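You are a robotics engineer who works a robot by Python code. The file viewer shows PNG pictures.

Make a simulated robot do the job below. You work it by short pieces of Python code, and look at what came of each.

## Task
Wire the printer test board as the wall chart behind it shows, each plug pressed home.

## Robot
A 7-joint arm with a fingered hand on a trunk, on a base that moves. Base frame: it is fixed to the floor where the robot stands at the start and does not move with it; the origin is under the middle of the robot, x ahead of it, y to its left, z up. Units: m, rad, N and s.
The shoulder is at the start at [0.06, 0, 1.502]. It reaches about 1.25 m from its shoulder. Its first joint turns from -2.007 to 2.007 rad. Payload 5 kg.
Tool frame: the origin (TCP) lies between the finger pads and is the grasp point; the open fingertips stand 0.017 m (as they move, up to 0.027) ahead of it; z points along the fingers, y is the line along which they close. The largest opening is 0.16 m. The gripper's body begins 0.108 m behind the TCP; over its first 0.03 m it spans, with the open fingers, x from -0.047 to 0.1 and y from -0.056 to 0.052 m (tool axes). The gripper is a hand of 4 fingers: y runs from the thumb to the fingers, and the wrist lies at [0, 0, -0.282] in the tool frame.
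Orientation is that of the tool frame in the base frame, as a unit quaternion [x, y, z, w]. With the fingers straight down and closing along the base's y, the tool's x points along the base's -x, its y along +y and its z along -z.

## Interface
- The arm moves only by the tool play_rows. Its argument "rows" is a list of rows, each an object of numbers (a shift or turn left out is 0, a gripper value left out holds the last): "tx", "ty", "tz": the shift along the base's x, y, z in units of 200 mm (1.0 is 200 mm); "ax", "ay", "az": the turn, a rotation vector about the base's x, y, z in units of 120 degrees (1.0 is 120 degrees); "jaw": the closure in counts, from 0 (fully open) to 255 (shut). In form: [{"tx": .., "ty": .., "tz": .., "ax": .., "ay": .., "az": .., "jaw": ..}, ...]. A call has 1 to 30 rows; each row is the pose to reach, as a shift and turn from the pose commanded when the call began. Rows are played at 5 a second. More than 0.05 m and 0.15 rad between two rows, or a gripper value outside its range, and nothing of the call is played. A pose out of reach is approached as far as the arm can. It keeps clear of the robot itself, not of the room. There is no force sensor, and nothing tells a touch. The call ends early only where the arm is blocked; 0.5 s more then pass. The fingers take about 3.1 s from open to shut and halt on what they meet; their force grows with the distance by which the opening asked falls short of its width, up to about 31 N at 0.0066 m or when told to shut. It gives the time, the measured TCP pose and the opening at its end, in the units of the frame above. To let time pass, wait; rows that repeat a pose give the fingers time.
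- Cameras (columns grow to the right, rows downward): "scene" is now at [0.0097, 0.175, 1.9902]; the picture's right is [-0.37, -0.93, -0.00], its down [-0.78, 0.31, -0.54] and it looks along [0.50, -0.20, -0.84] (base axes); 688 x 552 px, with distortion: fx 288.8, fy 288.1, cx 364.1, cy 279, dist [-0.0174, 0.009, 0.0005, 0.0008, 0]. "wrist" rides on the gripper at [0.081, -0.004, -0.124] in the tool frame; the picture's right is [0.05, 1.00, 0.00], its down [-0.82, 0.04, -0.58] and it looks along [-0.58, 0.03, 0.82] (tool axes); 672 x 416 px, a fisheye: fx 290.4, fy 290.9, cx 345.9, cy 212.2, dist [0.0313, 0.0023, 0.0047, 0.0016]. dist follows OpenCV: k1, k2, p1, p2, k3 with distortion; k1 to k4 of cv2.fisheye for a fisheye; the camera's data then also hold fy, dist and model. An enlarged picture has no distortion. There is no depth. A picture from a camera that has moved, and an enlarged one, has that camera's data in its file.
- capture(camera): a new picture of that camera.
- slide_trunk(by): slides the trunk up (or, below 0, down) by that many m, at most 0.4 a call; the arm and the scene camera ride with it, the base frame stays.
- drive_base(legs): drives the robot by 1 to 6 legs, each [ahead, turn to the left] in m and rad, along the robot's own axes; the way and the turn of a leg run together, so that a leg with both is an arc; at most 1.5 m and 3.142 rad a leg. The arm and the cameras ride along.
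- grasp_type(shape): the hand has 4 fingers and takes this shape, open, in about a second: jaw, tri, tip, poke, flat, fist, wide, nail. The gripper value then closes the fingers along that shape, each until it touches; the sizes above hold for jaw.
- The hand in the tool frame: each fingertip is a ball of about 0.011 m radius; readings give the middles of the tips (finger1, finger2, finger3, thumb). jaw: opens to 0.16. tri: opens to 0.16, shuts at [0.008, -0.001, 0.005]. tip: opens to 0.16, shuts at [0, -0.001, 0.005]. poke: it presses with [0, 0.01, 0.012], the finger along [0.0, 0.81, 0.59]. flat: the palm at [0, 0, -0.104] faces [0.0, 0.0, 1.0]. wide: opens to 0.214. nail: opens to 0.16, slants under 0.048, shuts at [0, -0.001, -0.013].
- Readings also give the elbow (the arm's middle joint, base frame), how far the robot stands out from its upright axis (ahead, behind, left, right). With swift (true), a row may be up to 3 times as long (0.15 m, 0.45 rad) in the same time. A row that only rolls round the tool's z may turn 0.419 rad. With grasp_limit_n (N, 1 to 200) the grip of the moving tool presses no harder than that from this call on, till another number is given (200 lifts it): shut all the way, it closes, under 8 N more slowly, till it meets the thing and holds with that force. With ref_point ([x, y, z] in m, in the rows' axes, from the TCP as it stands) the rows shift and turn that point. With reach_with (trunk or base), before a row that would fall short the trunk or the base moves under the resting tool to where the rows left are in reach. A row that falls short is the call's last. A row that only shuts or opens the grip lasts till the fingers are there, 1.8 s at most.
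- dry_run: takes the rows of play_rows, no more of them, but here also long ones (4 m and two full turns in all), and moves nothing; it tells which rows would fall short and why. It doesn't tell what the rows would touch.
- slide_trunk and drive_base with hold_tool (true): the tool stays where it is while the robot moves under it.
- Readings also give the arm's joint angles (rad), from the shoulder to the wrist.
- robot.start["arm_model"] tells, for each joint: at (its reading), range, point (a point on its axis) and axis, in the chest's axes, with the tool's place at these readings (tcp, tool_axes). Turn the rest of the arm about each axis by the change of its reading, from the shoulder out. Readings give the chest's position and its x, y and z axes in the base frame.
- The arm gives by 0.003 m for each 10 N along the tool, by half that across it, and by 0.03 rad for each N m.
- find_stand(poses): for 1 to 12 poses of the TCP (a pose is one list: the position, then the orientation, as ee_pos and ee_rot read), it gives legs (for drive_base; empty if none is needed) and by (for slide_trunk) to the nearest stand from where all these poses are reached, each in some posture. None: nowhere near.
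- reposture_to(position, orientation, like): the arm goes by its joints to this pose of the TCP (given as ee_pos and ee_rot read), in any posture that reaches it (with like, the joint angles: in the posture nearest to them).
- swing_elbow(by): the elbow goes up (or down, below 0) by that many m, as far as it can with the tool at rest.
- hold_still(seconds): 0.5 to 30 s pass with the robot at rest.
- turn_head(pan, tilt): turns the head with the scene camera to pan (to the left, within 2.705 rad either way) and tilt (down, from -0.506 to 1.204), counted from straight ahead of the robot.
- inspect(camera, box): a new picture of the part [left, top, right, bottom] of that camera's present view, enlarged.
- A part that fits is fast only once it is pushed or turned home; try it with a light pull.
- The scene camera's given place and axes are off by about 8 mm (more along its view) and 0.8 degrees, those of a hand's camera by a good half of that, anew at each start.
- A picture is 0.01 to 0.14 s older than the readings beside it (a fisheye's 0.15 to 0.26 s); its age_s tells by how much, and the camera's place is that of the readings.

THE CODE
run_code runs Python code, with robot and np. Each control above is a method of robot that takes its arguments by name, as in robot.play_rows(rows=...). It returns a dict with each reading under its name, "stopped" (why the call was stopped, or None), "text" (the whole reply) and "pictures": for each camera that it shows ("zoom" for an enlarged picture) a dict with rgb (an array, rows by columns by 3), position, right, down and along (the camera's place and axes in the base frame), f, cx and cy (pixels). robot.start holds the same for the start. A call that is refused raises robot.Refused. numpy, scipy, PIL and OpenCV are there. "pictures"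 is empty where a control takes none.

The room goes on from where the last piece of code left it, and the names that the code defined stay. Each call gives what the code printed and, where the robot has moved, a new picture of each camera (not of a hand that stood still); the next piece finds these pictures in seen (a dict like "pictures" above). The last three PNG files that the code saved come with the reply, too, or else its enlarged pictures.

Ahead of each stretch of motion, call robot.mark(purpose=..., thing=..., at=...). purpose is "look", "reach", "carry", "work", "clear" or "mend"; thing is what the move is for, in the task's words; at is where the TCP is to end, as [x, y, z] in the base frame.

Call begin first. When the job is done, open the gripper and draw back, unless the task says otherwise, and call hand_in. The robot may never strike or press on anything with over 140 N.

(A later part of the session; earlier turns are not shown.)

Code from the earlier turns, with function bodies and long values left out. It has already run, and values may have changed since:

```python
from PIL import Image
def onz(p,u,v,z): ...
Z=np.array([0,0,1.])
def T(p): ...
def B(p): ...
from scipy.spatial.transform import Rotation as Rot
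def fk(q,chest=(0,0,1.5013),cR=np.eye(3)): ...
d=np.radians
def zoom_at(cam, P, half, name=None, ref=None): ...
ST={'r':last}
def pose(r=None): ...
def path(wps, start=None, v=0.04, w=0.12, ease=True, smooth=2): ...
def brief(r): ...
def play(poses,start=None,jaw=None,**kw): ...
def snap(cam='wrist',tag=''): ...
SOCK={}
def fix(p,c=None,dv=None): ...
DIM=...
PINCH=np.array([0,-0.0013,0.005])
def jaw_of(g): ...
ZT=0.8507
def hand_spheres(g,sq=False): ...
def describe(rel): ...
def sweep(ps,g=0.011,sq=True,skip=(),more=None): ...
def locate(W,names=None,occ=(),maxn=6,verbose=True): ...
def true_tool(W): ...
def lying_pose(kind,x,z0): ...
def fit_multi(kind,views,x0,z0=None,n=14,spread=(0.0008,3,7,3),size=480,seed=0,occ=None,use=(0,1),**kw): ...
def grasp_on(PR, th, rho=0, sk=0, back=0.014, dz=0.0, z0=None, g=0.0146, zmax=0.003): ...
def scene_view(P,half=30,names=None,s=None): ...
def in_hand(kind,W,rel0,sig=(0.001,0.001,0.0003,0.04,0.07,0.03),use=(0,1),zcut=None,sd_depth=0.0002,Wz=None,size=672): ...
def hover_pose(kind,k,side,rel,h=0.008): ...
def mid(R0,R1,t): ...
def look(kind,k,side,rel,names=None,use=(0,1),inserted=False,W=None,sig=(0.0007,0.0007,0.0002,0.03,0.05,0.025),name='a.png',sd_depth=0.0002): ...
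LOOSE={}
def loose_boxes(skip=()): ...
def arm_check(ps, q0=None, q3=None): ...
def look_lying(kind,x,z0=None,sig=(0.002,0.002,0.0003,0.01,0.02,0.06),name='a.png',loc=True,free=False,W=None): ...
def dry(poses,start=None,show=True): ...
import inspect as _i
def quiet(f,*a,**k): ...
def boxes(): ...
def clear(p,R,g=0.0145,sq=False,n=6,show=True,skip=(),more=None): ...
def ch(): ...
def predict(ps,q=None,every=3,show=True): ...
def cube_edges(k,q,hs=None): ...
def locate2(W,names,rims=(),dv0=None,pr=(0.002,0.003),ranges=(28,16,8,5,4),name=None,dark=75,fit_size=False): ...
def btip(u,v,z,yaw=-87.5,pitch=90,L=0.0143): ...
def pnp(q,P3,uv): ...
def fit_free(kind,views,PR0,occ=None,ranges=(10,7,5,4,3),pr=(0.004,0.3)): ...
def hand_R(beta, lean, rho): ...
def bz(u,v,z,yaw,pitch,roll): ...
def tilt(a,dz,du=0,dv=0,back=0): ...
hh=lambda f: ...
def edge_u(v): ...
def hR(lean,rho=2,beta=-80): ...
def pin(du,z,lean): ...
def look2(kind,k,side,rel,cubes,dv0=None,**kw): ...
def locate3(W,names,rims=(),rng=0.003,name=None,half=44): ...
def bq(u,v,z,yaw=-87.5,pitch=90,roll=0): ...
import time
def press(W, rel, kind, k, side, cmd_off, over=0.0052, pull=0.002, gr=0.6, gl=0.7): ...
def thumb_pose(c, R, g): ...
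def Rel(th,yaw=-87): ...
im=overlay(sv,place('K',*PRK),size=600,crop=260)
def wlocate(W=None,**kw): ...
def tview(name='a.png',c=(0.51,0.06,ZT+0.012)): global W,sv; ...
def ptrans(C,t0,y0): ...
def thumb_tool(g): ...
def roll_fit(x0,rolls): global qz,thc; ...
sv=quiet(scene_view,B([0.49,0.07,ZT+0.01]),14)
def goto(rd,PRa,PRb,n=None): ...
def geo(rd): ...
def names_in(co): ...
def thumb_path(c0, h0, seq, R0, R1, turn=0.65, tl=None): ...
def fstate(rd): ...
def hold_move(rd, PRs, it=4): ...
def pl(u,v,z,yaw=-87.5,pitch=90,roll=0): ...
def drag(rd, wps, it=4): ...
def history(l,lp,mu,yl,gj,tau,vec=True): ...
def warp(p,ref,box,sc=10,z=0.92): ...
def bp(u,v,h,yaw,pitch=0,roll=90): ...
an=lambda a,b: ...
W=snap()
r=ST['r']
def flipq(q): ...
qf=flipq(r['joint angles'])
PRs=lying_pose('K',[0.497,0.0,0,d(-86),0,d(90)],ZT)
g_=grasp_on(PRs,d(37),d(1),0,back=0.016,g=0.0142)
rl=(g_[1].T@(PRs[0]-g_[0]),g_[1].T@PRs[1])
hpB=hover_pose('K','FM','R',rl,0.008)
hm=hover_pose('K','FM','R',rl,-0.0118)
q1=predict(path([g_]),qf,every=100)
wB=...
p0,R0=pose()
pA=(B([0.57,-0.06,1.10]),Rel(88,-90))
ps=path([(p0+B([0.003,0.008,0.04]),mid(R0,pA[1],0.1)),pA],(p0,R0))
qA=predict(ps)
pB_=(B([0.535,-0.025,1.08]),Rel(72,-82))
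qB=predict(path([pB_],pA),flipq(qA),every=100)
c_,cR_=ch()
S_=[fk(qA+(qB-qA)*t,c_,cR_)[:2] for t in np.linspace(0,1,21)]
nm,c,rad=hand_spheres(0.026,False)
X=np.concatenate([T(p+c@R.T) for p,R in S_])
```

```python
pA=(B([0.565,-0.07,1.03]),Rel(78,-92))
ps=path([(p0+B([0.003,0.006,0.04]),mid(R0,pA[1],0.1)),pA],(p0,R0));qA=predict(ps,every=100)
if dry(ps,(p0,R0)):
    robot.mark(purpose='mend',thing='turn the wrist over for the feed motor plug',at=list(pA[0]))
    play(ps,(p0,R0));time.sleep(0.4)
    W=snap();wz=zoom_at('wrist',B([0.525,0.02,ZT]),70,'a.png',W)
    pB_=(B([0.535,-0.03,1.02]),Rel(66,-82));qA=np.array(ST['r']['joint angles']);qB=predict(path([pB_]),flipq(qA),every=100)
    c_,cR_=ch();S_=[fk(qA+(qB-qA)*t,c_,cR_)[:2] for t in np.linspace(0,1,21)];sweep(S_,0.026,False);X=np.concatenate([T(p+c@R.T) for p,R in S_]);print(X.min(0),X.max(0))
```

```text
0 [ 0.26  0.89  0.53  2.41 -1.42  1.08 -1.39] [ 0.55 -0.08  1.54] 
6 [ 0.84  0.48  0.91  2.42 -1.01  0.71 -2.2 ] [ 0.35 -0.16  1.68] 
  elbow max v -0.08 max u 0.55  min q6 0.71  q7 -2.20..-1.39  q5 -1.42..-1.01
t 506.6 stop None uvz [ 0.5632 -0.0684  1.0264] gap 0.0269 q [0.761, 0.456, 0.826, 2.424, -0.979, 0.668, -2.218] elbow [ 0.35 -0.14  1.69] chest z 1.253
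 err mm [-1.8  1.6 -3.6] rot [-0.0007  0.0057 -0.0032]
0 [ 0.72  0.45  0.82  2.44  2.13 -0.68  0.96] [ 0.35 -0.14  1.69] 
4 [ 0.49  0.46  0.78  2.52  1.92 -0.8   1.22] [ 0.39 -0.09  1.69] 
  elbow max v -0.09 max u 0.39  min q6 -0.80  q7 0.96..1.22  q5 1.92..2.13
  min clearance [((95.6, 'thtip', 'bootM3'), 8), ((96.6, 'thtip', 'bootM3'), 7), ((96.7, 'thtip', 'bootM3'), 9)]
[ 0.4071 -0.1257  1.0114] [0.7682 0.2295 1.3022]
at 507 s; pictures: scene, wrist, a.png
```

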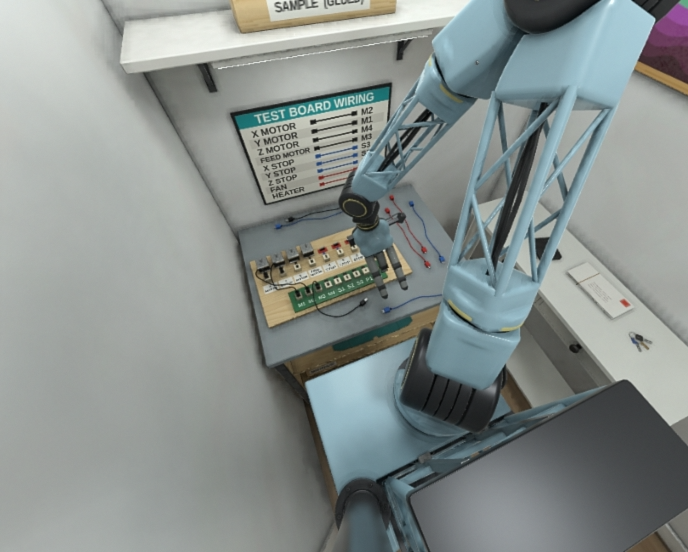

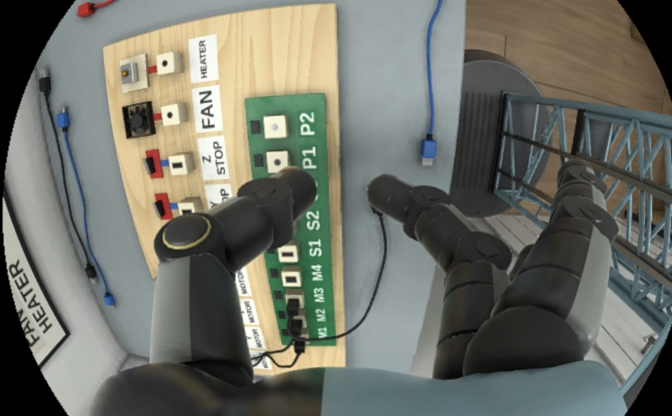

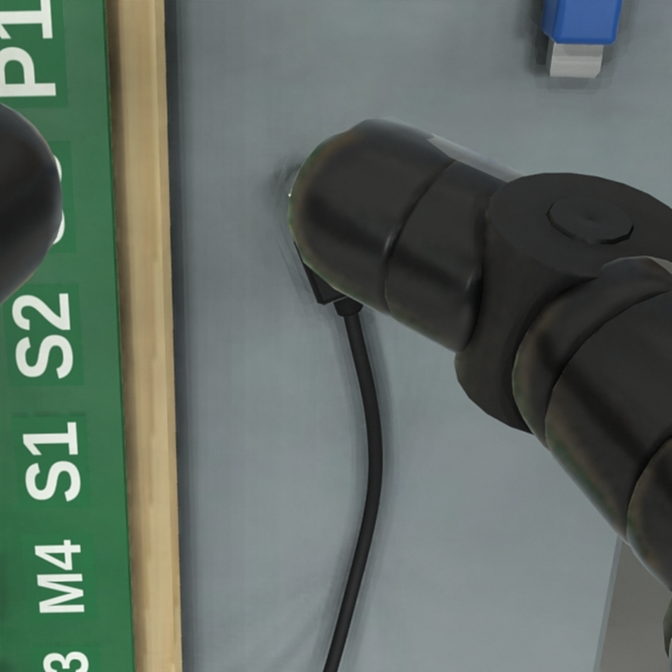

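```python
pB_=(B([0.555,-0.03,1.02]),Rel(66,-86));qB=predict(path([pB_]),flipq(qA),every=100)
try:
    r=robot.reposture_to(position=[float(x) for x in pB_[0]],orientation=[float(x) for x in Rot.from_matrix(pB_[1]).as_quat()],like=[float(x) for x in qB]);ST['r']=r;ST['cmd']=pB_;brief(r);print(r['text'][:300])
except robot.Refused as e: print('refused',e)
```

```text
0 [ 0.71  0.46  0.81  2.43  2.12 -0.69  0.98] [ 0.36 -0.13  1.69] 
3 [ 0.48  0.49  0.77  2.46  1.97 -0.83  1.21] [ 0.4  -0.09  1.68] 
  elbow max v -0.09 max u 0.40  min q6 -0.83  q7 0.98..1.21  q5 1.97..2.12
t 514.0 stop None uvz [ 0.5542 -0.03    1.0196] gap 0.0272 q [0.457, 0.482, 0.74, 2.457, 1.986, -0.812, 1.201] elbow [ 0.39 -0.09  1.68] chest z 1.2529
clock: 514.0
ee_pos: [0.5383, -0.1352, 1.0196]
ee_rot: [-0.649, 0.733, -0.135, -0.153]
finger_gap: 0.0272
shape: tip
fingertips: [[0.0299, 0.1258, -0.0153], [-0.0002, 0.0239, 0.0053], [-0.0304, 0.125, -0.0149], [0.0001, -0.0253, 0.0036]]
joint angles: [0.457, 0.482, 0.74, 2.457, 1.986, -0.812, 1.201
at 514 s; pictures: scene, wrist
```

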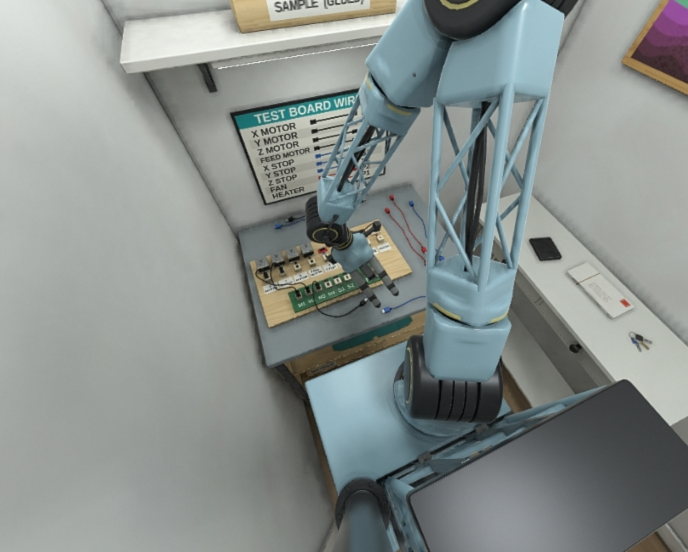

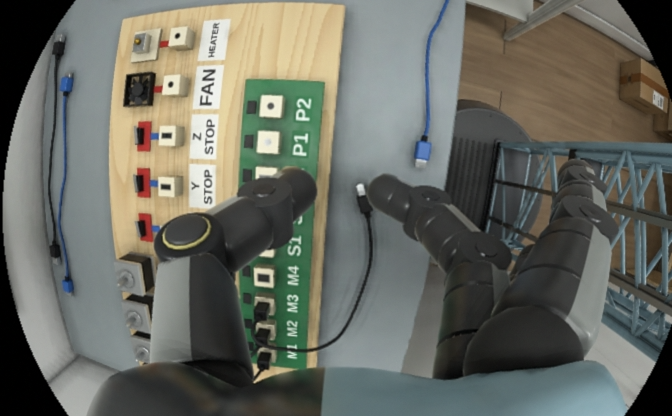

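```python
import time
tview('a.png',(0.53,-0.01,ZT+0.008))
s=snap('scene');Image.fromarray(s['rgb']).save('b.png');Image.fromarray(W['rgb']).save('c.png')
print(ST['r']['joint angles'],T(pose()[0]))
```

```text
thumb (reading) [ 0.5795 -0.0297  0.1656] [ 0.0001 -0.0253  0.0036]
[0.457, 0.482, 0.74, 2.457, 1.986, -0.812, 1.201] [ 0.5542 -0.03    1.0196]
at 514 s; pictures: a.png, b.png, c.png
```

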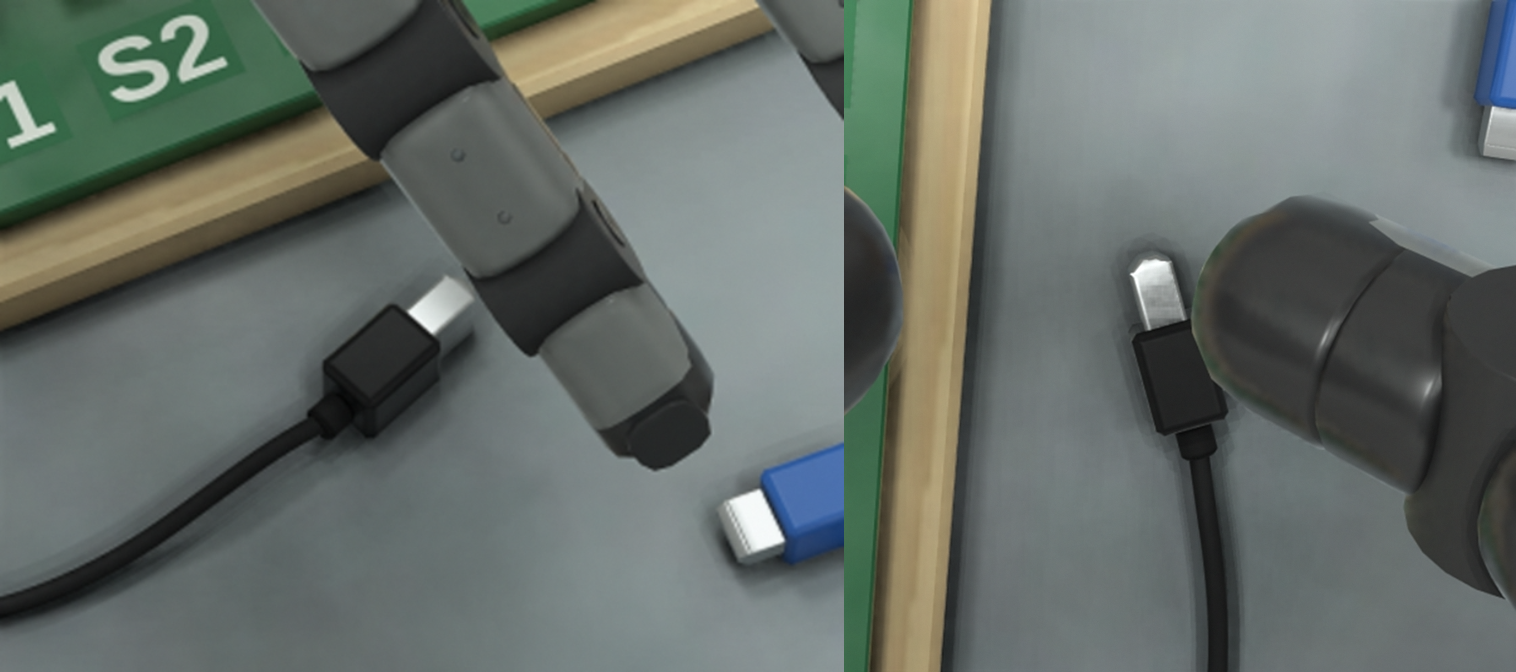

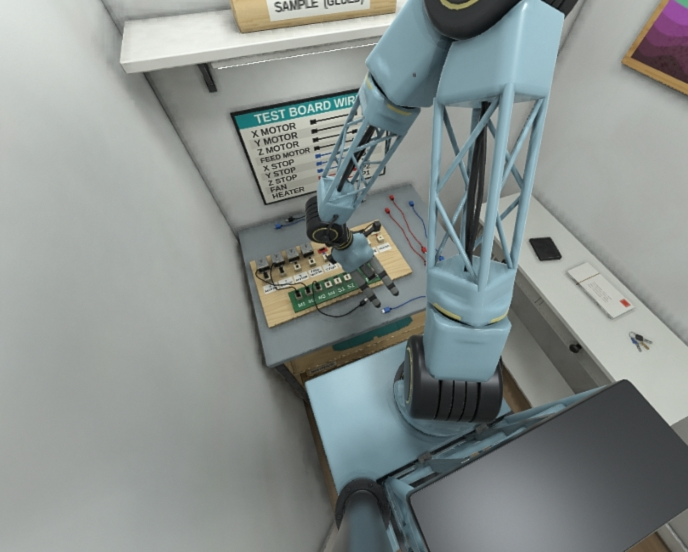

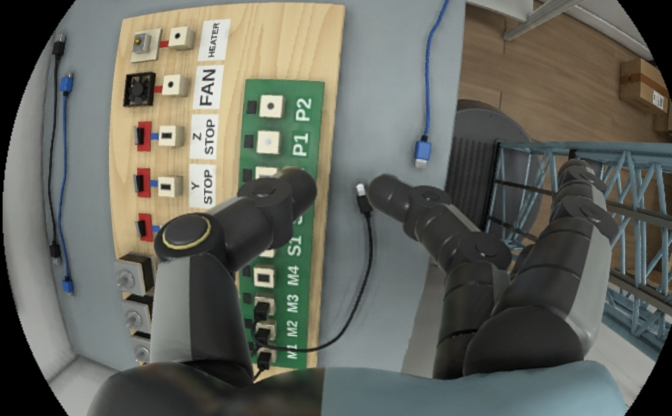

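```python
W=snap();locate(W)
wz=fix(zoom_at('wrist',B([0.53,-0.005,ZT+0.007]),30,None,W),None,W['dv'])
# rough
print(T(onz(sv,np.array([424*sv['rgb'].shape[1]/844,320*sv['rgb'].shape[0]/672]),ZT+0.012)))
x,PR,im=fit_multi('K',[sv,wz],[0.53,-0.012,0,d(-72),0,d(90)],spread=(0.004,4,2,3))
Image.fromarray(im).save('a.png')
```

```text
cam  P1:28/0.07 P2:23/0.12 M4:24/0.26 ZS:29/0.09 YS:25/0.05 FAN:17/0.17 dv [ 0.53 -0.25 -1.38 -0.72  2.13 -0.52] sd [0.31 0.38 0.24]
Traceback (most recent call last):
  File "code375", line 4, in <module>
    print(T(onz(sv,np.array([424*sv['rgb'].shape[1]/844,320*sv['rgb'].shape[0]/672]),ZT+0.012)))
            ~~~^^^^^^^^^^^^^^^^^^^^^^^^^^^^^^^^^^^^^^^^^^^^^^^^^^^^^^^^^^^^^^^^^^^^^^^^^^^^^^^
TypeError: onz() missing 1 required positional argument: 'z'
at 514 s; pictures: 1869_zoom.png, 1870_zoom.png, 1871_zoom.png
```

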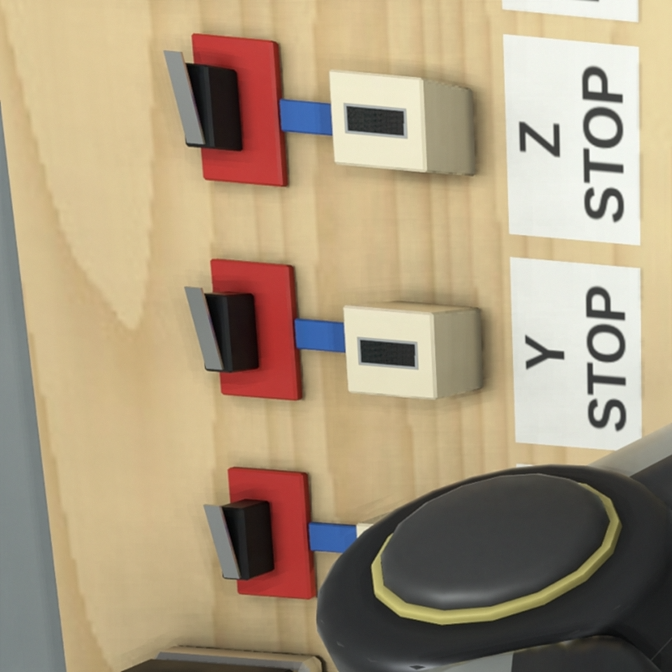

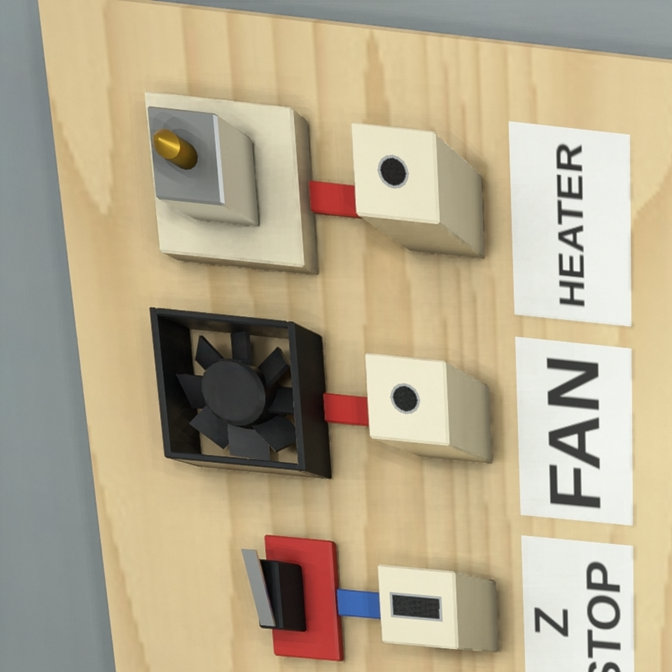

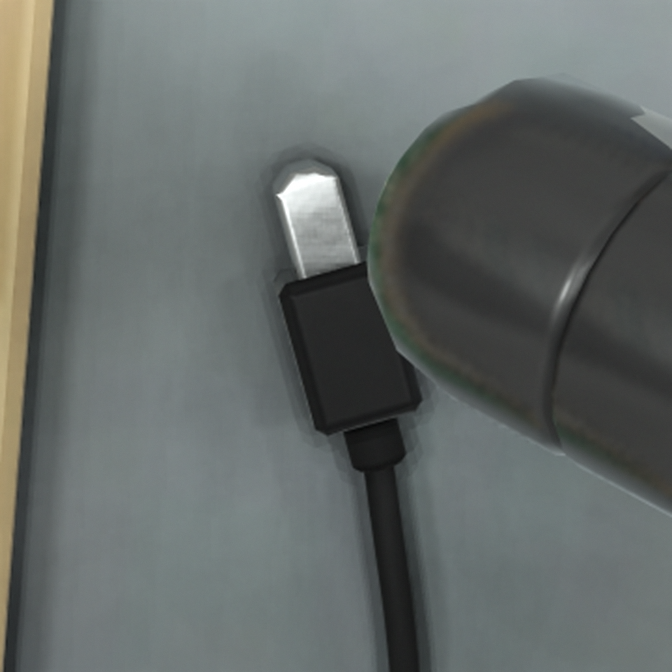

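```python
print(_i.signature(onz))
print(T(onz(sv,424*sv['rgb'].shape[1]/844,325*sv['rgb'].shape[0]/672,ZT+0.012)),T(onz(wz,326,272,ZT+0.012)))
c_=T(onz(wz,326,272,ZT+0.012))
x,PR,im=fit_multi('K',[sv,wz],[c_[0],c_[1],0,d(-72),0,d(90)],spread=(0.002,4,2,3))
Image.fromarray(im).save('a.png')
```

```text
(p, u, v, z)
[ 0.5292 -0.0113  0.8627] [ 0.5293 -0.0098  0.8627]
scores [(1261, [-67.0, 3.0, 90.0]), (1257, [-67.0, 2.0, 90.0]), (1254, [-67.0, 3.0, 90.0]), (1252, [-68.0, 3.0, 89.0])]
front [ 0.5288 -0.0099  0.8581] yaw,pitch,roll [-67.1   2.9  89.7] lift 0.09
at 514 s; pictures: a.png
```

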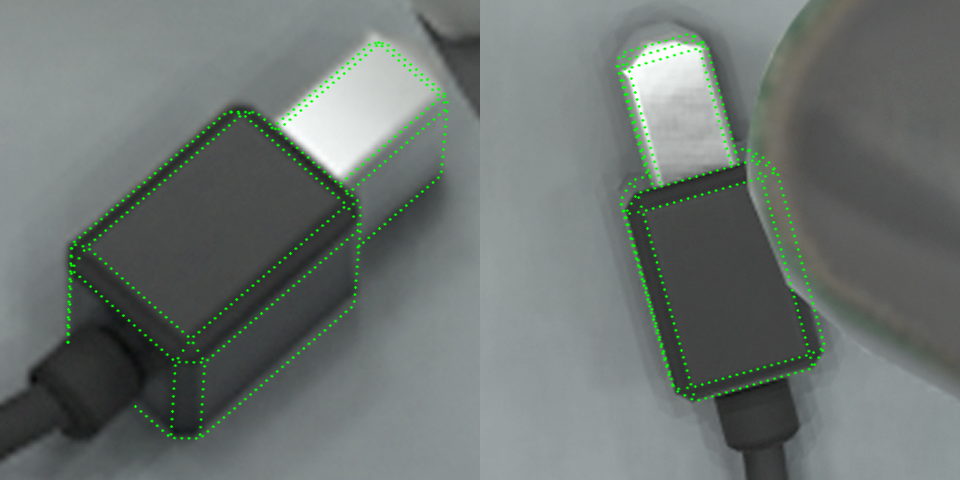

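```python
xK=x.copy();PRK=PR
gp,gR=grasp_on(PRK,d(47),d(0),0,back=0.016,g=0.0142)
print(T(gp));clear(gp,gR,0.024,False,more=loose_boxes(('B0L',)))
for th in (47,50,52):
    a_=grasp_on(PRK,d(th),d(0),0,back=0.016,g=0.0142);clear(a_[0],a_[1],0.022,False)
hp=(gp+Z*0.03-gR[:,2]*0.0,gR)
ps=path([(hp[0]-gR[:,2]*0.03+Z*0.02,mid(pose()[1],gR,0.75)),hp])
predict(ps);print(dry(ps),len(ps));sweep(ps,0.024,False)
print(LOOSE)
```

```text
pinch over axis mm 4.1, finger3 over table mm -3.3, hand elevation 50
[0.5205 0.0073 0.8669]
   [(0.1, 'thtip', 'table'), (1.0, 'f2tip', 'table'), (4.9, 'thdip', 'board'), (13.1, 'thm', 'pcb'), (18.2, 'f3dip', 'table'), (38.1, 'thpip', 'S1')]
  pinch over axis mm 4.1, finger3 over table mm -3.3, hand elevation 50
   [(0.1, 'thtip', 'table'), (1.0, 'f2tip', 'table'), (5.6, 'thdip', 'board'), (13.7, 'thm', 'pcb'), (18.2, 'f3dip', 'table'), (38.7, 'thpip', 'S1')]
  pinch over axis mm 4.0, finger3 over table mm -1.5, hand elevation 53
   [(0.1, 'thtip', 'table'), (1.0, 'f2tip', 'table'), (5.8, 'thdip', 'board'), (13.9, 'thm', 'pcb'), (19.6, 'f3dip', 'table'), (38.5, 'thpip', 'S1')]
  pinch over axis mm 4.0, finger3 over table mm -0.3, hand elevation 55
   [(0.1, 'thtip', 'table'), (0.9, 'f2tip', 'table'), (5.9, 'thdip', 'board'), (14.0, 'thm', 'pcb'), (20.5, 'f3dip', 'table'), (38.3, 'f1tip', 'table')]
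0 [ 0.39  0.51  0.73  2.48  1.93 -0.83  1.29] [ 0.41 -0.07  1.67] 
3 [ 0.04  0.79  0.61  2.54  1.57 -1.06  1.72] [0.53 0.01 1.58] 
5 [ 0.    0.9   0.53  2.53  1.43 -1.12  1.78] [0.56 0.02 1.53] 
  elbow max v 0.02 max u 0.56  min q6 -1.12  q7 1.29..1.78  q5 1.43..1.93
True 6
  min clearance [((21.7, 'thtip', 'board'), 5), ((31.5, 'thtip', 'board'), 4), ((53.1, 'thtip', 'board'), 3)]
{'B1R': ('B', array([ 0.9664, -0.137 ,  0.    , -1.6378, -0.    ,  0.    ])), 'B1L': ('B', array([ 0.9873,  0.1981,  0.    ,  1.5202,  0.    , -0.    ])), 'K3R': ('K', array([ 1.0015, -0.1951,  0.    , -1.5881, -0.    , -0.    ])), 'K3L': ('K', array([ 1.0064,  0.1406, -0.    ,  1.5544,  0.    ,  0.    ])), 'B0L': ('B', array([ 0.4658, -0.055 ,  0.    ,  1.5661, -0.    ,  0.    ])), 'B0R': ('B', array([ 0.4619, -0.3905,  0.    , -1.5876, -0.    , -0.    ])), 'B2N': ('B', array([ 0.5757, -0.3502,  0.    ,  3.0255,  0.    , -0.    ])), 'B2F': ('B', array([ 0.9097, -0.3843,  0.    , -0.0997, -0.    , -0.    ])), 'R1N': ('R', array([ 0.5755, -0.2889, -0.    ,  3.1945,  0.    , -0.    ])), 'R1F': ('R', array([ 0.9105, -0.2672, -0.    ,  0.0674, -0.    , -0.    ])), 'R2N': ('R', array([ 0.6412, -0.3098,  0.    ,  3.1031,  0.    ,  0.    ])), 'R2F': ('R', array([ 0.977 , -0.3198, -0.    , -0.0305, -0.    , -0.    ]))}
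at 514 s; pictures: scene, wrist
```

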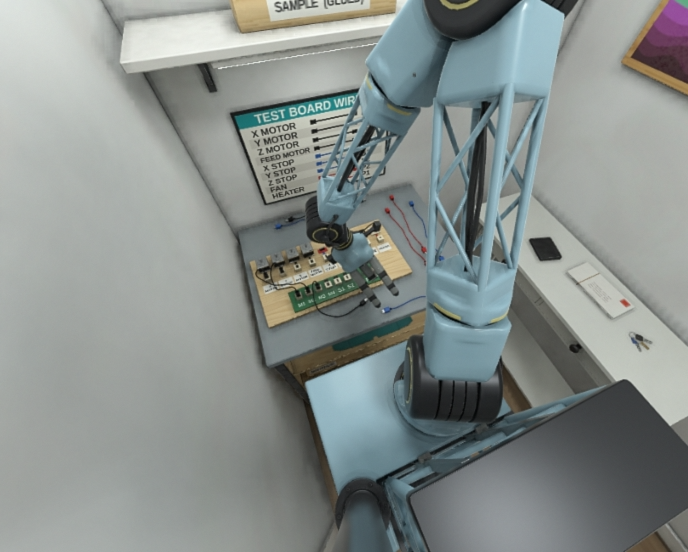

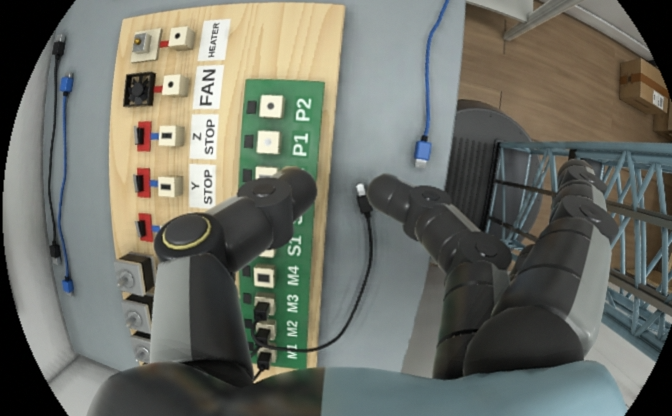

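```python
print(ST['r']['fingertips'])
for th in (35,37,40,43):
  for rho in (0,2):
    a_=quiet(grasp_on,PRK,d(th),d(rho),0,back=0.016,g=0.0142);rl_=(a_[1].T@(PRK[0]-a_[0]),a_[1].T@PRK[1])
    print(th,rho,np.round(rl_[1].T@(PINCH-rl_[0])*1000,1));clear(a_[0],a_[1],0.022,False,n=6)
    hp_=hover_pose('K','FM','R',rl_,-DIM['K'][3]);clear(*hp_,0.011,True,skip=('FM',),n=4)
    qq=quiet(predict,path([a_]));print('   q',np.round(qq,2))
```

```text
[[0.0299, 0.1258, -0.0153], [-0.0002, 0.0239, 0.0053], [-0.0304, 0.125, -0.0149], [0.0001, -0.0253, 0.0036]]
35 0 [-16.1   4.3  -0.3]
   [(0.1, 'thtip', 'table'), (1.3, 'f2tip', 'table'), (5.1, 'thdip', 'board'), (10.6, 'thpip', 'pcb'), (10.7, 'f3pip', 'table'), (39.6, 'thpip', 'S1')]
   [(7.4, 'f1tip', 'leverYS'), (8.2, 'f1tip', 'YS'), (9.3, 'f1tip', 'board'), (9.4, 'f1tip', 'swYS')]
   q [-0.16  1.08  0.45  2.44  1.48 -1.32  1.9 ]
35 2 [-16.1   4.9  -0.3]
   [(-0.0, 'thtip', 'table'), (2.8, 'f2tip', 'table'), (4.8, 'thdip', 'board'), (9.0, 'thpip', 'pcb'), (13.9, 'f3m', 'table'), (38.4, 'thpip', 'S1')]
   [(4.0, 'f1tip', 'leverYS'), (7.6, 'f1tip', 'swYS'), (9.3, 'f1tip', 'board'), (11.3, 'f2dip', 'motFM')]
   q [-0.16  1.07  0.45  2.43  1.5  -1.31  1.85]
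37 0 [-16.1   4.2  -0.3]
   [(0.1, 'thtip', 'table'), (1.2, 'f2tip', 'table'), (5.2, 'thdip', 'board'), (11.5, 'thpip', 'pcb'), (12.2, 'f3m', 'table'), (39.4, 'thpip', 'S1')]
   [(7.3, 'f1d', 'leverYS'), (7.6, 'f1tip', 'YS'), (8.4, 'f1tip', 'board'), (9.1, 'f1tip', 'swYS')]
   q [-0.13  1.06  0.46  2.45  1.46 -1.3   1.89]
37 2 [-16.1   4.9  -0.3]
   [(-0.0, 'thtip', 'table'), (2.7, 'f2tip', 'table'), (4.8, 'thdip', 'board'), (9.9, 'thpip', 'pcb'), (15.2, 'f3m', 'table'), (38.1, 'thpip', 'S1')]
   [(4.4, 'f1tip', 'leverYS'), (7.0, 'f1tip', 'swYS'), (8.4, 'f1tip', 'board'), (10.7, 'f2dip', 'motFM')]
   q [-0.13  1.06  0.46  2.44  1.49 -1.29  1.84]
40 0 [-16.1   4.2  -0.3]
   [(0.1, 'thtip', 'table'), (1.2, 'f2tip', 'table'), (5.3, 'thdip', 'board'), (12.9, 'thpip', 'pcb'), (14.3, 'f3m', 'table'), (39.2, 'thpip', 'S1')]
   [(6.2, 'f1dip', 'leverYS'), (6.7, 'f1tip', 'YS'), (7.2, 'f1tip', 'board'), (8.7, 'f1tip', 'swYS')]
   q [-0.1   1.04  0.48  2.47  1.43 -1.25  1.87]
40 2 [-16.1   4.9  -0.3]
   [(-0.0, 'thtip', 'table'), (2.7, 'f2tip', 'table'), (4.9, 'thdip', 'board'), (11.3, 'thpip', 'pcb'), (17.4, 'f3m', 'table'), (37.7, 'thpip', 'S1')]
   [(5.0, 'f1d', 'leverYS'), (6.4, 'f1tip', 'swYS'), (7.2, 'f1tip', 'board'), (9.9, 'f2dip', 'motFM')]
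   q [-0.09  1.03  0.48  2.45  1.46 -1.25  1.82]
43 0 [-16.1   4.2  -0.3]
   [(0.1, 'thtip', 'table'), (1.1, 'f2tip', 'table'), (5.4, 'thdip', 'board'), (13.5, 'thm', 'pcb'), (16.3, 'f3m', 'table'), (39.0, 'thpip', 'S1')]
   [(4.6, 'f1dip', 'leverYS'), (5.7, 'f1tip', 'YS'), (6.0, 'f1tip', 'board'), (7.0, 'thpip', 'shaftZM')]
   q [-0.06  1.01  0.49  2.48  1.41 -1.21  1.85]
43 2 [-16.1   4.9  -0.3]
   [(0.0, 'thtip', 'table'), (2.6, 'f2tip', 'table'), (5.0, 'thdip', 'board'), (12.6, 'thm', 'pcb'), (18.8, 'f3dip', 'table'), (37.4, 'thpip', 'S1')]
   [(4.4, 'f1d', 'leverYS'), (5.9, 'f1tip', 'swYS'), (6.0, 'f1tip', 'board'), (7.7, 'thpip', 'shaftZM')]
   q [-0.06  1.01  0.49  2.47  1.44 -1.2   1.8 ]
at 514 s; pictures: none, as the robot has not moved
```

```python
gp,gR=grasp_on(PRK,d(37),d(0),0,back=0.016,g=0.0142)
hp=(gp+Z*0.022,gR)
ps=path([(hp[0]-gR[:,2]*0.015+Z*0.035,mid(pose()[1],gR,0.7)),hp])
predict(ps);ok=dry(ps);print(ok,len(ps));sweep(ps,0.024,False)
if ok:
    robot.mark(purpose='reach',thing='FEED MOTOR plug',at=list(gp))
    r=play(ps+[ps[-1]],None,jaw_of(0.025))
    print(r['joint angles'],T(r['elbow']))
    W,x2,PR=look_lying('K',xK)
```

```text
pinch over axis mm 4.2, finger3 over table mm -9.1, hand elevation 40
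0 [ 0.39  0.51  0.73  2.48  1.93 -0.84  1.29] [ 0.41 -0.08  1.67] 
3 [ 0.02  0.79  0.6   2.52  1.64 -1.11  1.73] [0.53 0.02 1.58] 
6 [-0.14  1.    0.47  2.47  1.49 -1.28  1.86] [0.58 0.08 1.49] 
  elbow max v 0.08 max u 0.58  min q6 -1.28  q7 1.29..1.86  q5 1.49..1.93
True 7
  min clearance [((15.9, 'thtip', 'board'), 6), ((23.1, 'thtip', 'board'), 5), ((40.4, 'thtip', 'board'), 4)]
t 516.2 stop None uvz [0.5201 0.0075 0.8873] gap 0.0248 q [-0.131, 1.011, 0.478, 2.471, 1.492, -1.292, 1.866] elbow [0.59 0.08 1.48] chest z 1.2513
 err mm [-0.1 -0.4 -1.1] rot [-0.0039 -0.0026  0.0007]
[-0.131, 1.011, 0.478, 2.471, 1.492, -1.292, 1.866] [0.5871 0.0804 1.4829]
cam  S1:32/0.05 M4:31/0.10 S2:22/0.06 S3:32/0.10 P1:18/0.10 P2:24/0.08 dv [-0.52 -1.21 -1.32 -0.04 -2.4   1.85] sd [0.3  0.28 0.22]
search 0.56 (next -) [ 0.3 -0.4  0.2 10.7  3.  62.4]
search 0.57 (next -) [ 0.1 -0.   0.3  4.6 -2.   6.8]
plug front [ 0.5294 -0.0103  0.8582] yaw,pitch,roll [-67.1  -1.   90.6] lift mm -0.3
at 516 s; pictures: scene, wrist, a.png
```

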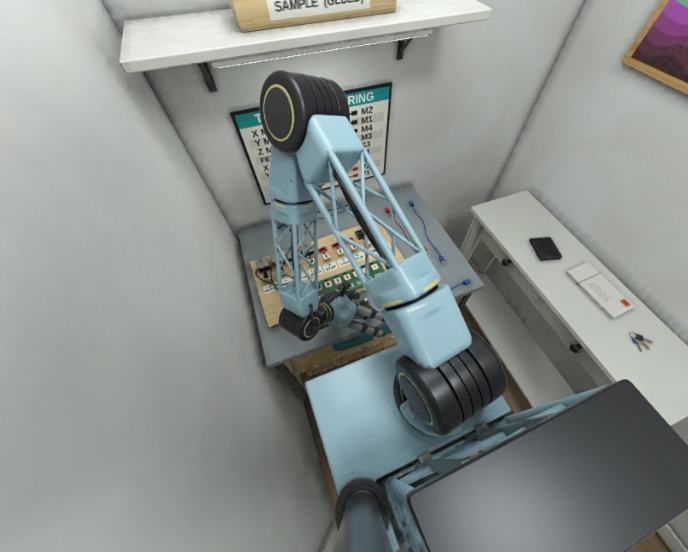

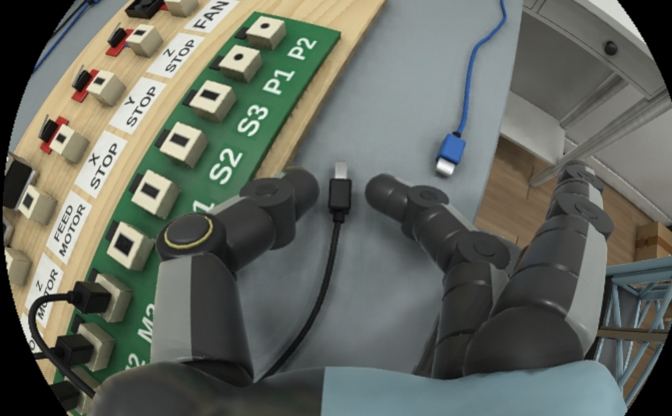

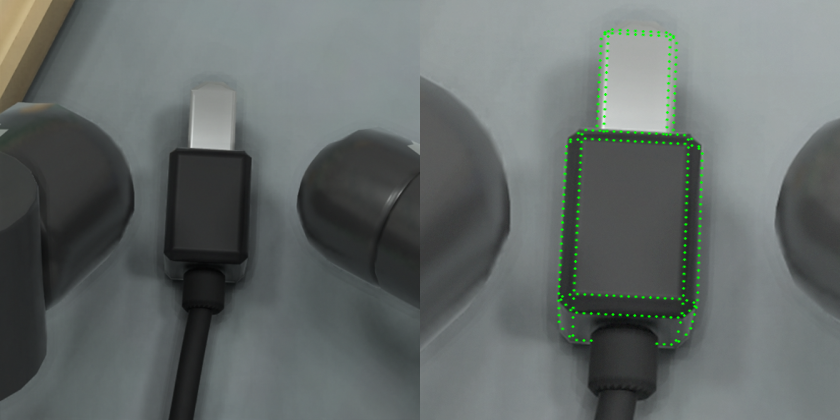

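```python
x3=x2.copy();x3[4]=d(0.5);x3[5]=d(90);PR=lying_pose('K',x3,ZT)
gp,gR=grasp_on(PR,d(37),d(0),0,back=0.016,g=0.0142)
rl=(gR.T@(PR[0]-gp),gR.T@PR[1]);rel=rl;describe(rl)
lift=[bp(0.5285,-0.0105,0.012,-67,1),bp(0.523,-0.012,0.026,-67,3),bp(0.520,-0.016,0.045,-67,7),bp(0.524,-0.022,0.06,-67,11)]
arc=[bp(0.575,-0.05,0.092,-64,28),bp(0.65,-0.045,0.115,-50,48),bp(0.715,0.02,0.11,-20,66),bp(0.738,0.09,0.095,0,85)]
hv=hover_pose('K','FM','R',rl,0.023)
ps=path(arc+[hv],lift[-1]);predict([(gp,gR)]+lift+ps);print(len(ps),dry(lift+ps));sweep(lift+ps,0.011,True,more=loose_boxes());arm_check(ps)
for p_ in [(gp,gR)]+lift: clear(*p_,0.011,True,n=4,more=loose_boxes())
```

```text
pinch over axis mm 4.8, finger3 over table mm -11.1, hand elevation 38
code41:6: RuntimeWarning: invalid value encountered in arcsin
  print(' theta %.1f rho %.1f skew %.1f  pinch in plug mm'%(np.degrees(np.arctan2(a[0],a[2])),np.degrees(np.arcsin(y[2])),np.degrees(np.arcsin(-y[0]))),np.round(c*1000,1),'tip in tool',np.round((t+a*0.0113)*1000,2))
 theta 37.0 rho nan skew 0.0  pinch in plug mm [-16.1   4.9  -0.3] tip in tool [12.58 -1.   29.8 ]
0 [-0.17  1.08  0.45  2.44  1.48 -1.33  1.91] [0.6  0.1  1.45] 
3 [-0.07  0.92  0.52  2.54  1.47 -1.22  1.84] [0.57 0.05 1.52] 
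6 [ 0.21  0.67  0.56  2.57  1.44 -0.9   1.52] [ 0.49 -0.05  1.62] 
9 [ 0.54  0.55  0.66  2.42  1.78 -0.57  0.73] [ 0.41 -0.13  1.66] 
12 [ 0.81  0.74  0.92  2.2   2.14 -0.72  0.01] [ 0.42 -0.23  1.6 ] 
15 [ 0.79  0.93  1.03  1.99  2.26 -0.97 -0.39] [ 0.47 -0.27  1.53] 
18 [ 0.65  1.1   1.05  1.74  2.36 -1.27 -0.68] [ 0.54 -0.24  1.46] 
21 [ 0.45  1.27  1.03  1.47  2.41 -1.55 -0.87] [ 0.6  -0.18  1.38] 
22 [ 0.42  1.3   1.02  1.43  2.41 -1.57 -0.88] [ 0.61 -0.16  1.37] 
  elbow max v 0.10 max u 0.61  min q6 -1.57  q7 -0.88..1.91  q5 1.44..2.41
  DRY: would fall short: row 5, 6 (row 5: joint 4 at its end (1 is at the shoulder); short by 0.007 m and 0.035 rad; another posture of the arm reaches the last pose; with reach_with the robot looks for a pl
18 False
  min clearance [((-8.7, 'f3tip', 'table'), 0), ((1.2, 'f3tip', 'table'), 1), ((21.8, 'f3tip', 'table'), 2)]
  wrist max z near shelf 1.261 max u 0.92 max v 0.15
   [(-9.6, 'f3tip', 'table'), (0.1, 'thtip', 'table'), (1.1, 'f2tip', 'table'), (8.7, 'thm', 'board')]
   [(-8.7, 'f3tip', 'table'), (4.9, 'thtip', 'table'), (5.8, 'f2tip', 'table'), (11.4, 'thdip', 'board')]
   [(1.2, 'f3tip', 'table'), (19.5, 'thtip', 'table'), (20.4, 'f2tip', 'table'), (24.2, 'thdip', 'board')]
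   [(21.8, 'f3tip', 'table'), (38.8, 'thtip', 'board'), (39.6, 'thtip', 'table'), (40.4, 'f2tip', 'table')]
   [(38.0, 'f3tip', 'table'), (47.7, 'f3tip', 'B0L'), (47.8, 'f3tip', 'B0Lb'), (49.1, 'thtip', 'board')]
at 516 s; pictures: scene, wrist
```

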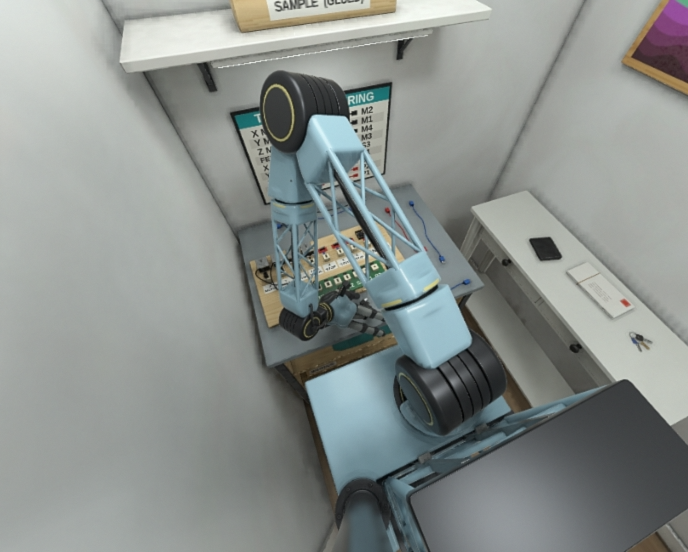

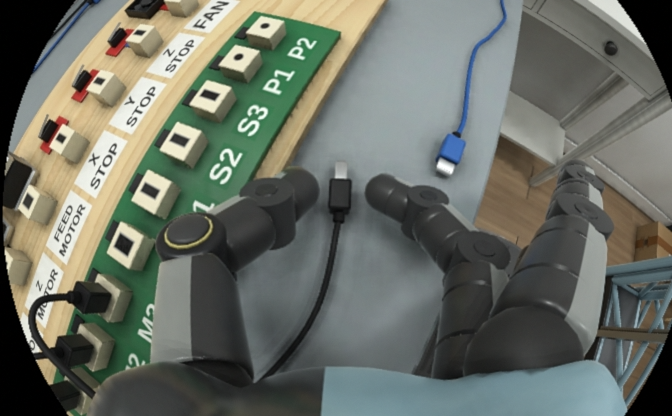

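```python
lift=[bp(0.5245,-0.0105,0.0135,-68,1),bp(0.517,-0.011,0.028,-72,3),bp(0.514,-0.015,0.045,-78,6),bp(0.518,-0.021,0.055,-81,9)]
arc=[bp(0.57,-0.052,0.088,-80,28),bp(0.652,-0.045,0.112,-56,48),bp(0.715,0.02,0.11,-20,66),bp(0.738,0.09,0.095,0,85)]
ps=path(arc+[hv],lift[-1]);predict([(gp,gR)]+lift+ps,every=2);ok=dry(lift+ps);print(len(ps),ok)
if ok:
    st=true_tool(W);dz=st[0][2]-gp[2];fw=gR[:,1]
    rows=[(gp+Z*dz*0.55,gR),(gp+Z*dz*0.18,gR),(gp,gR),(gp+fw*0.0008,gR),(gp+fw*0.0018,gR),(gp+fw*0.003+Z*0.0006,gR)]+lift+[lift[-1]]
    jw=[jaw_of(0.025)]*2+[jaw_of(0.021)]+[255]*(len(rows)-3)
    robot.mark(purpose='reach',thing='FEED MOTOR plug',at=list(gp))
    r=play(rows,st,jw,grasp_limit_n=18)
    print(r['fingertips'])
    W=snap();rel2,im=in_hand('K',W,rl);Image.fromarray(im).save('a.png')
```

```text
0 [-0.17  1.08  0.45  2.44  1.48 -1.33  1.91] [0.6  0.1  1.45] 
2 [-0.12  1.01  0.5   2.46  1.56 -1.28  1.88] [0.59 0.07 1.49] 
4 [ 0.02  0.88  0.57  2.46  1.68 -1.17  1.78] [0.56 0.01 1.54] 
6 [ 0.22  0.74  0.61  2.48  1.65 -0.99  1.59] [ 0.51 -0.05  1.6 ] 
8 [ 0.44  0.63  0.67  2.44  1.72 -0.77  1.25] [ 0.45 -0.11  1.64] 
10 [ 0.62  0.61  0.76  2.37  1.85 -0.67  0.81] [ 0.42 -0.16  1.64] 
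12 [ 0.8   0.69  0.9   2.28  2.01 -0.67  0.38] [ 0.41 -0.22  1.62] 
14 [ 0.84  0.81  0.99  2.16  2.12 -0.8   0.05] [ 0.43 -0.26  1.58] 
16 [ 0.83  0.93  1.06  2.04  2.19 -0.94 -0.23] [ 0.46 -0.28  1.53] 
18 [ 0.79  1.03  1.1   1.92  2.24 -1.09 -0.47] [ 0.49 -0.28  1.49] 
20 [ 0.67  1.14  1.1   1.74  2.31 -1.3  -0.65] [ 0.54 -0.26  1.44] 
22 [ 0.53  1.24  1.09  1.55  2.35 -1.5  -0.81] [ 0.58 -0.21  1.39] 
24 [ 0.44  1.32  1.06  1.43  2.37 -1.6  -0.86] [ 0.61 -0.17  1.35] 
  elbow max v 0.10 max u 0.61  min q6 -1.60  q7 -0.86..1.91  q5 1.48..2.37
20 True
t 519.7 stop None uvz [ 0.5133 -0.0017  0.9135] gap 0.0122 q [0.019, 0.895, 0.562, 2.449, 1.677, -1.176, 1.784] elbow [0.56 0.02 1.54] chest z 1.2537
 err mm [-0.9  1.1 -3.1] rot [-0.0027  0.0055  0.0005]
[[0.0301, 0.0939, 0.0035], [0.0005, 0.0143, 0.0057], [-0.0302, 0.0939, 0.0041], [0.0006, -0.0175, 0.0043]]
search 0.58 (next 0.57) [-0.6 -0.7  0.1 -1.7 30.5 16.7]
d [-0.01  0.02  0.02  0.28  4.18  1.84] depth 0.02 rms 0.47 n 169
 theta 38.1 rho 88.0 skew 2.0  pinch in plug mm [-15.6   5.2   0.4] tip in tool [12.43 -2.65 29.35]
at 520 s; pictures: scene, wrist, a.png
```

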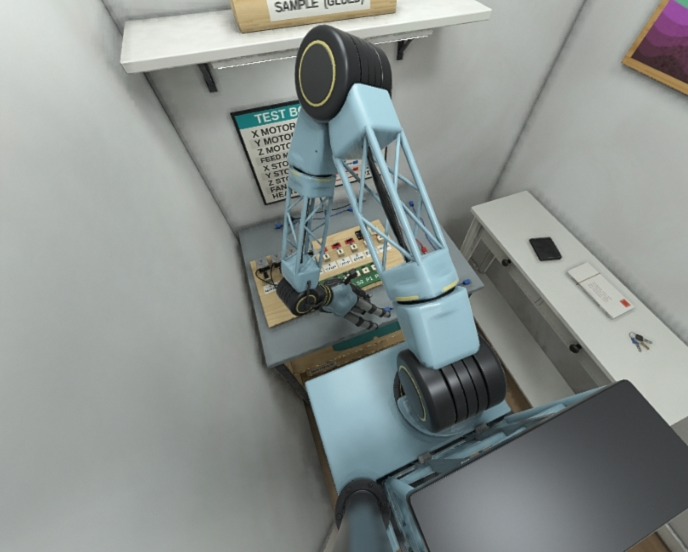

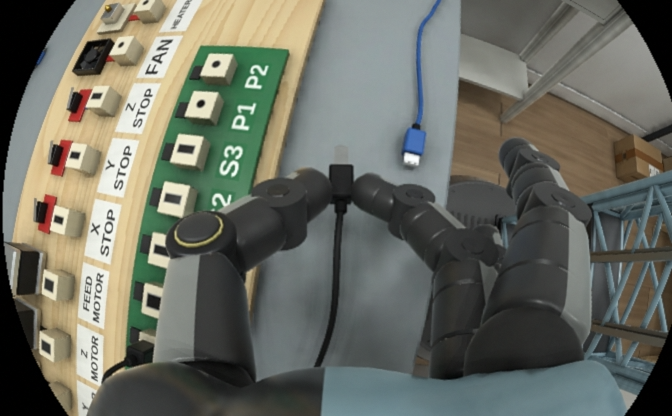

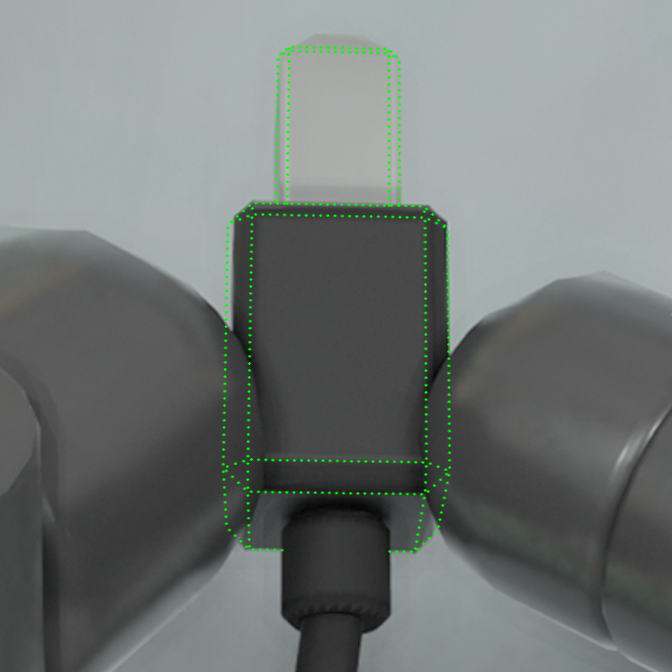

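```python
rel=rel2;rl=rel2
arc=[bp(0.57,-0.052,0.088,-80,28),bp(0.652,-0.045,0.112,-56,48),bp(0.715,0.02,0.11,-20,66),bp(0.738,0.09,0.095,0,85)]
hv=hover_pose('K','FM','R',rl,0.023)
ps1=path(arc[:2]+[bp(0.688,-0.018,0.112,-38,57)]);predict(ps1);ok=dry(ps1)
if ok:
    robot.mark(purpose='carry',thing='FEED MOTOR plug',at=list(hover_pose('K','FM','R',rl,0.0)[0]))
    r=play(ps1)
    sv=quiet(scene_view,B([0.65,0.07,0.92]),60);Image.fromarray(sv['rgb']).save('a.png')
```

```text
0 [ 0.07  0.85  0.57  2.46  1.66 -1.13  1.74] [ 0.55 -0.01  1.55] 
3 [ 0.43  0.65  0.67  2.44  1.74 -0.8   1.3 ] [ 0.46 -0.11  1.63] 
6 [ 0.67  0.65  0.81  2.34  1.92 -0.69  0.7 ] [ 0.42 -0.18  1.63] 
9 [ 0.84  0.79  0.97  2.19  2.1  -0.78  0.18] [ 0.43 -0.25  1.59] 
12 [ 0.85  0.89  1.04  2.09  2.16 -0.89 -0.09] [ 0.44 -0.28  1.55] 
  elbow max v -0.01 max u 0.55  min q6 -1.13  q7 -0.09..1.74  q5 1.66..2.16
t 522.7 stop None uvz [ 0.6851 -0.017   0.9879] gap 0.0136 q [0.85, 0.874, 1.031, 2.087, 2.187, -0.88, -0.108] elbow [ 0.44 -0.27  1.55] chest z 1.2532
 err mm [1.  0.  4.3] rot [ 0.0032 -0.0048 -0.0047]
at 523 s; pictures: scene, wrist, a.png
```

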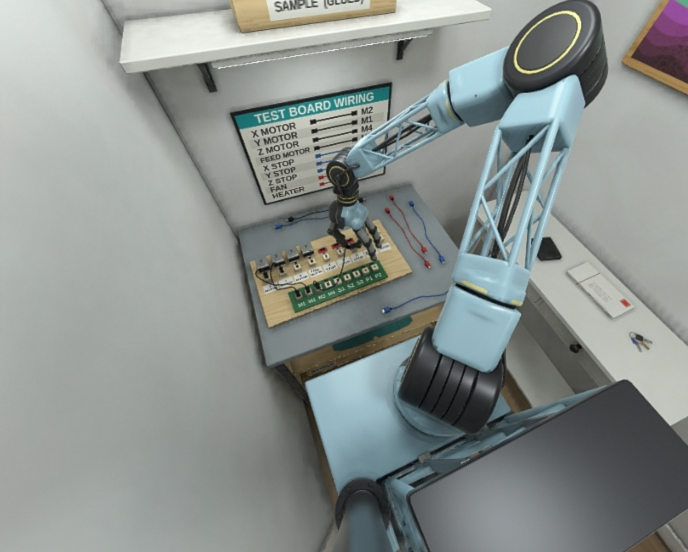

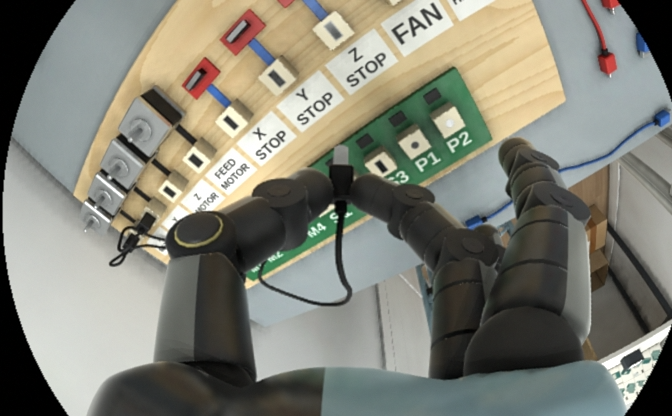

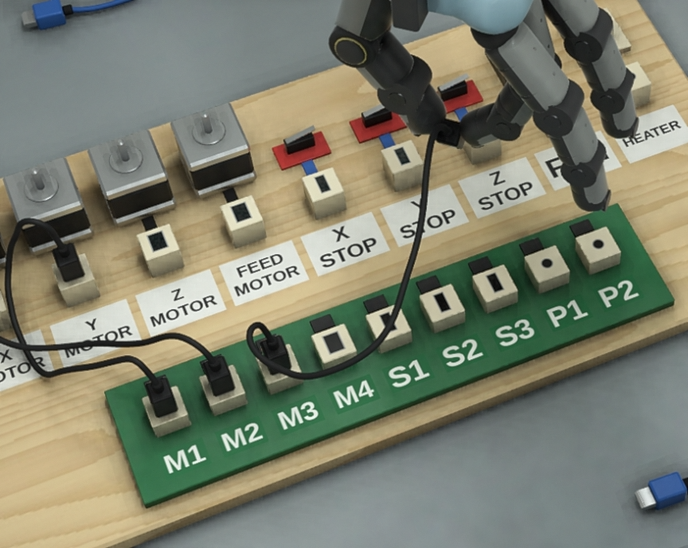

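```python
ps2=path(arc[2:]+[hv]);predict(ps2);ok=dry(ps2);sweep(ps2,0.012,True);arm_check(ps2)
if ok:
    r=play(ps2+[ps2[-1]])
    sv=quiet(scene_view,B([0.68,0.09,0.92]),60);Image.fromarray(sv['rgb']).save('b.png')
    W,rel=look('K','FM','R',rel)
```

```text
0 [ 0.84  0.9   1.04  2.06  2.2  -0.91 -0.16] [ 0.45 -0.28  1.55] 
3 [ 0.75  1.05  1.08  1.88  2.26 -1.14 -0.48] [ 0.5  -0.27  1.49] 
6 [ 0.57  1.2   1.08  1.62  2.34 -1.44 -0.72] [ 0.57 -0.22  1.42] 
9 [ 0.41  1.33  1.04  1.4   2.38 -1.62 -0.84] [ 0.61 -0.16  1.35] 
  elbow max v -0.16 max u 0.61  min q6 -1.62  q7 -0.84..-0.16  q5 2.20..2.38
  min clearance [((29.4, 'f1tip', 'YS'), 9), ((37.6, 'f1tip', 'YS'), 8), ((52.3, 'f1tip', 'YS'), 7)]
  wrist max z near shelf 1.264 max u 0.924 max v 0.125
t 525.8 stop None uvz [0.7501 0.1114 0.9387] gap 0.0123 q [0.412, 1.326, 1.042, 1.405, 2.374, -1.623, -0.846] elbow [ 0.62 -0.16  1.35] chest z 1.2532
 err mm [-0.4 -0.1 -3.1] rot [-0.0009 -0.0026  0.0055]
search 0.59 (next -) [  0.1  -0.5   0.   -8.1 -18.7  29.2]
d [ -0.02  -0.04   0.02 -27.24  -0.73   1.25] depth 0.03 rms 0.56 n 175
 theta 39.8 rho 87.8 skew 0.9  pinch in plug mm [-15.7   5.3   1. ] tip in tool [13.2  -2.53 29.11]
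cam  FM:19/0.08 ZM:31/0.09 XS:27/0.05 YS:23/0.04 FAN:14/0.09 dv [ 0.8  -1.4  -0.53  0.02  0.1  -0.26] sd [0.19 0.32 0.17]
tip - socket mm [ 2.01 -0.87 20.61] front [ 1.6  -0.63 32.43] rot err deg [-1.22 -1.97  2.32]
at 526 s; pictures: scene, wrist, b.png, a.png
```

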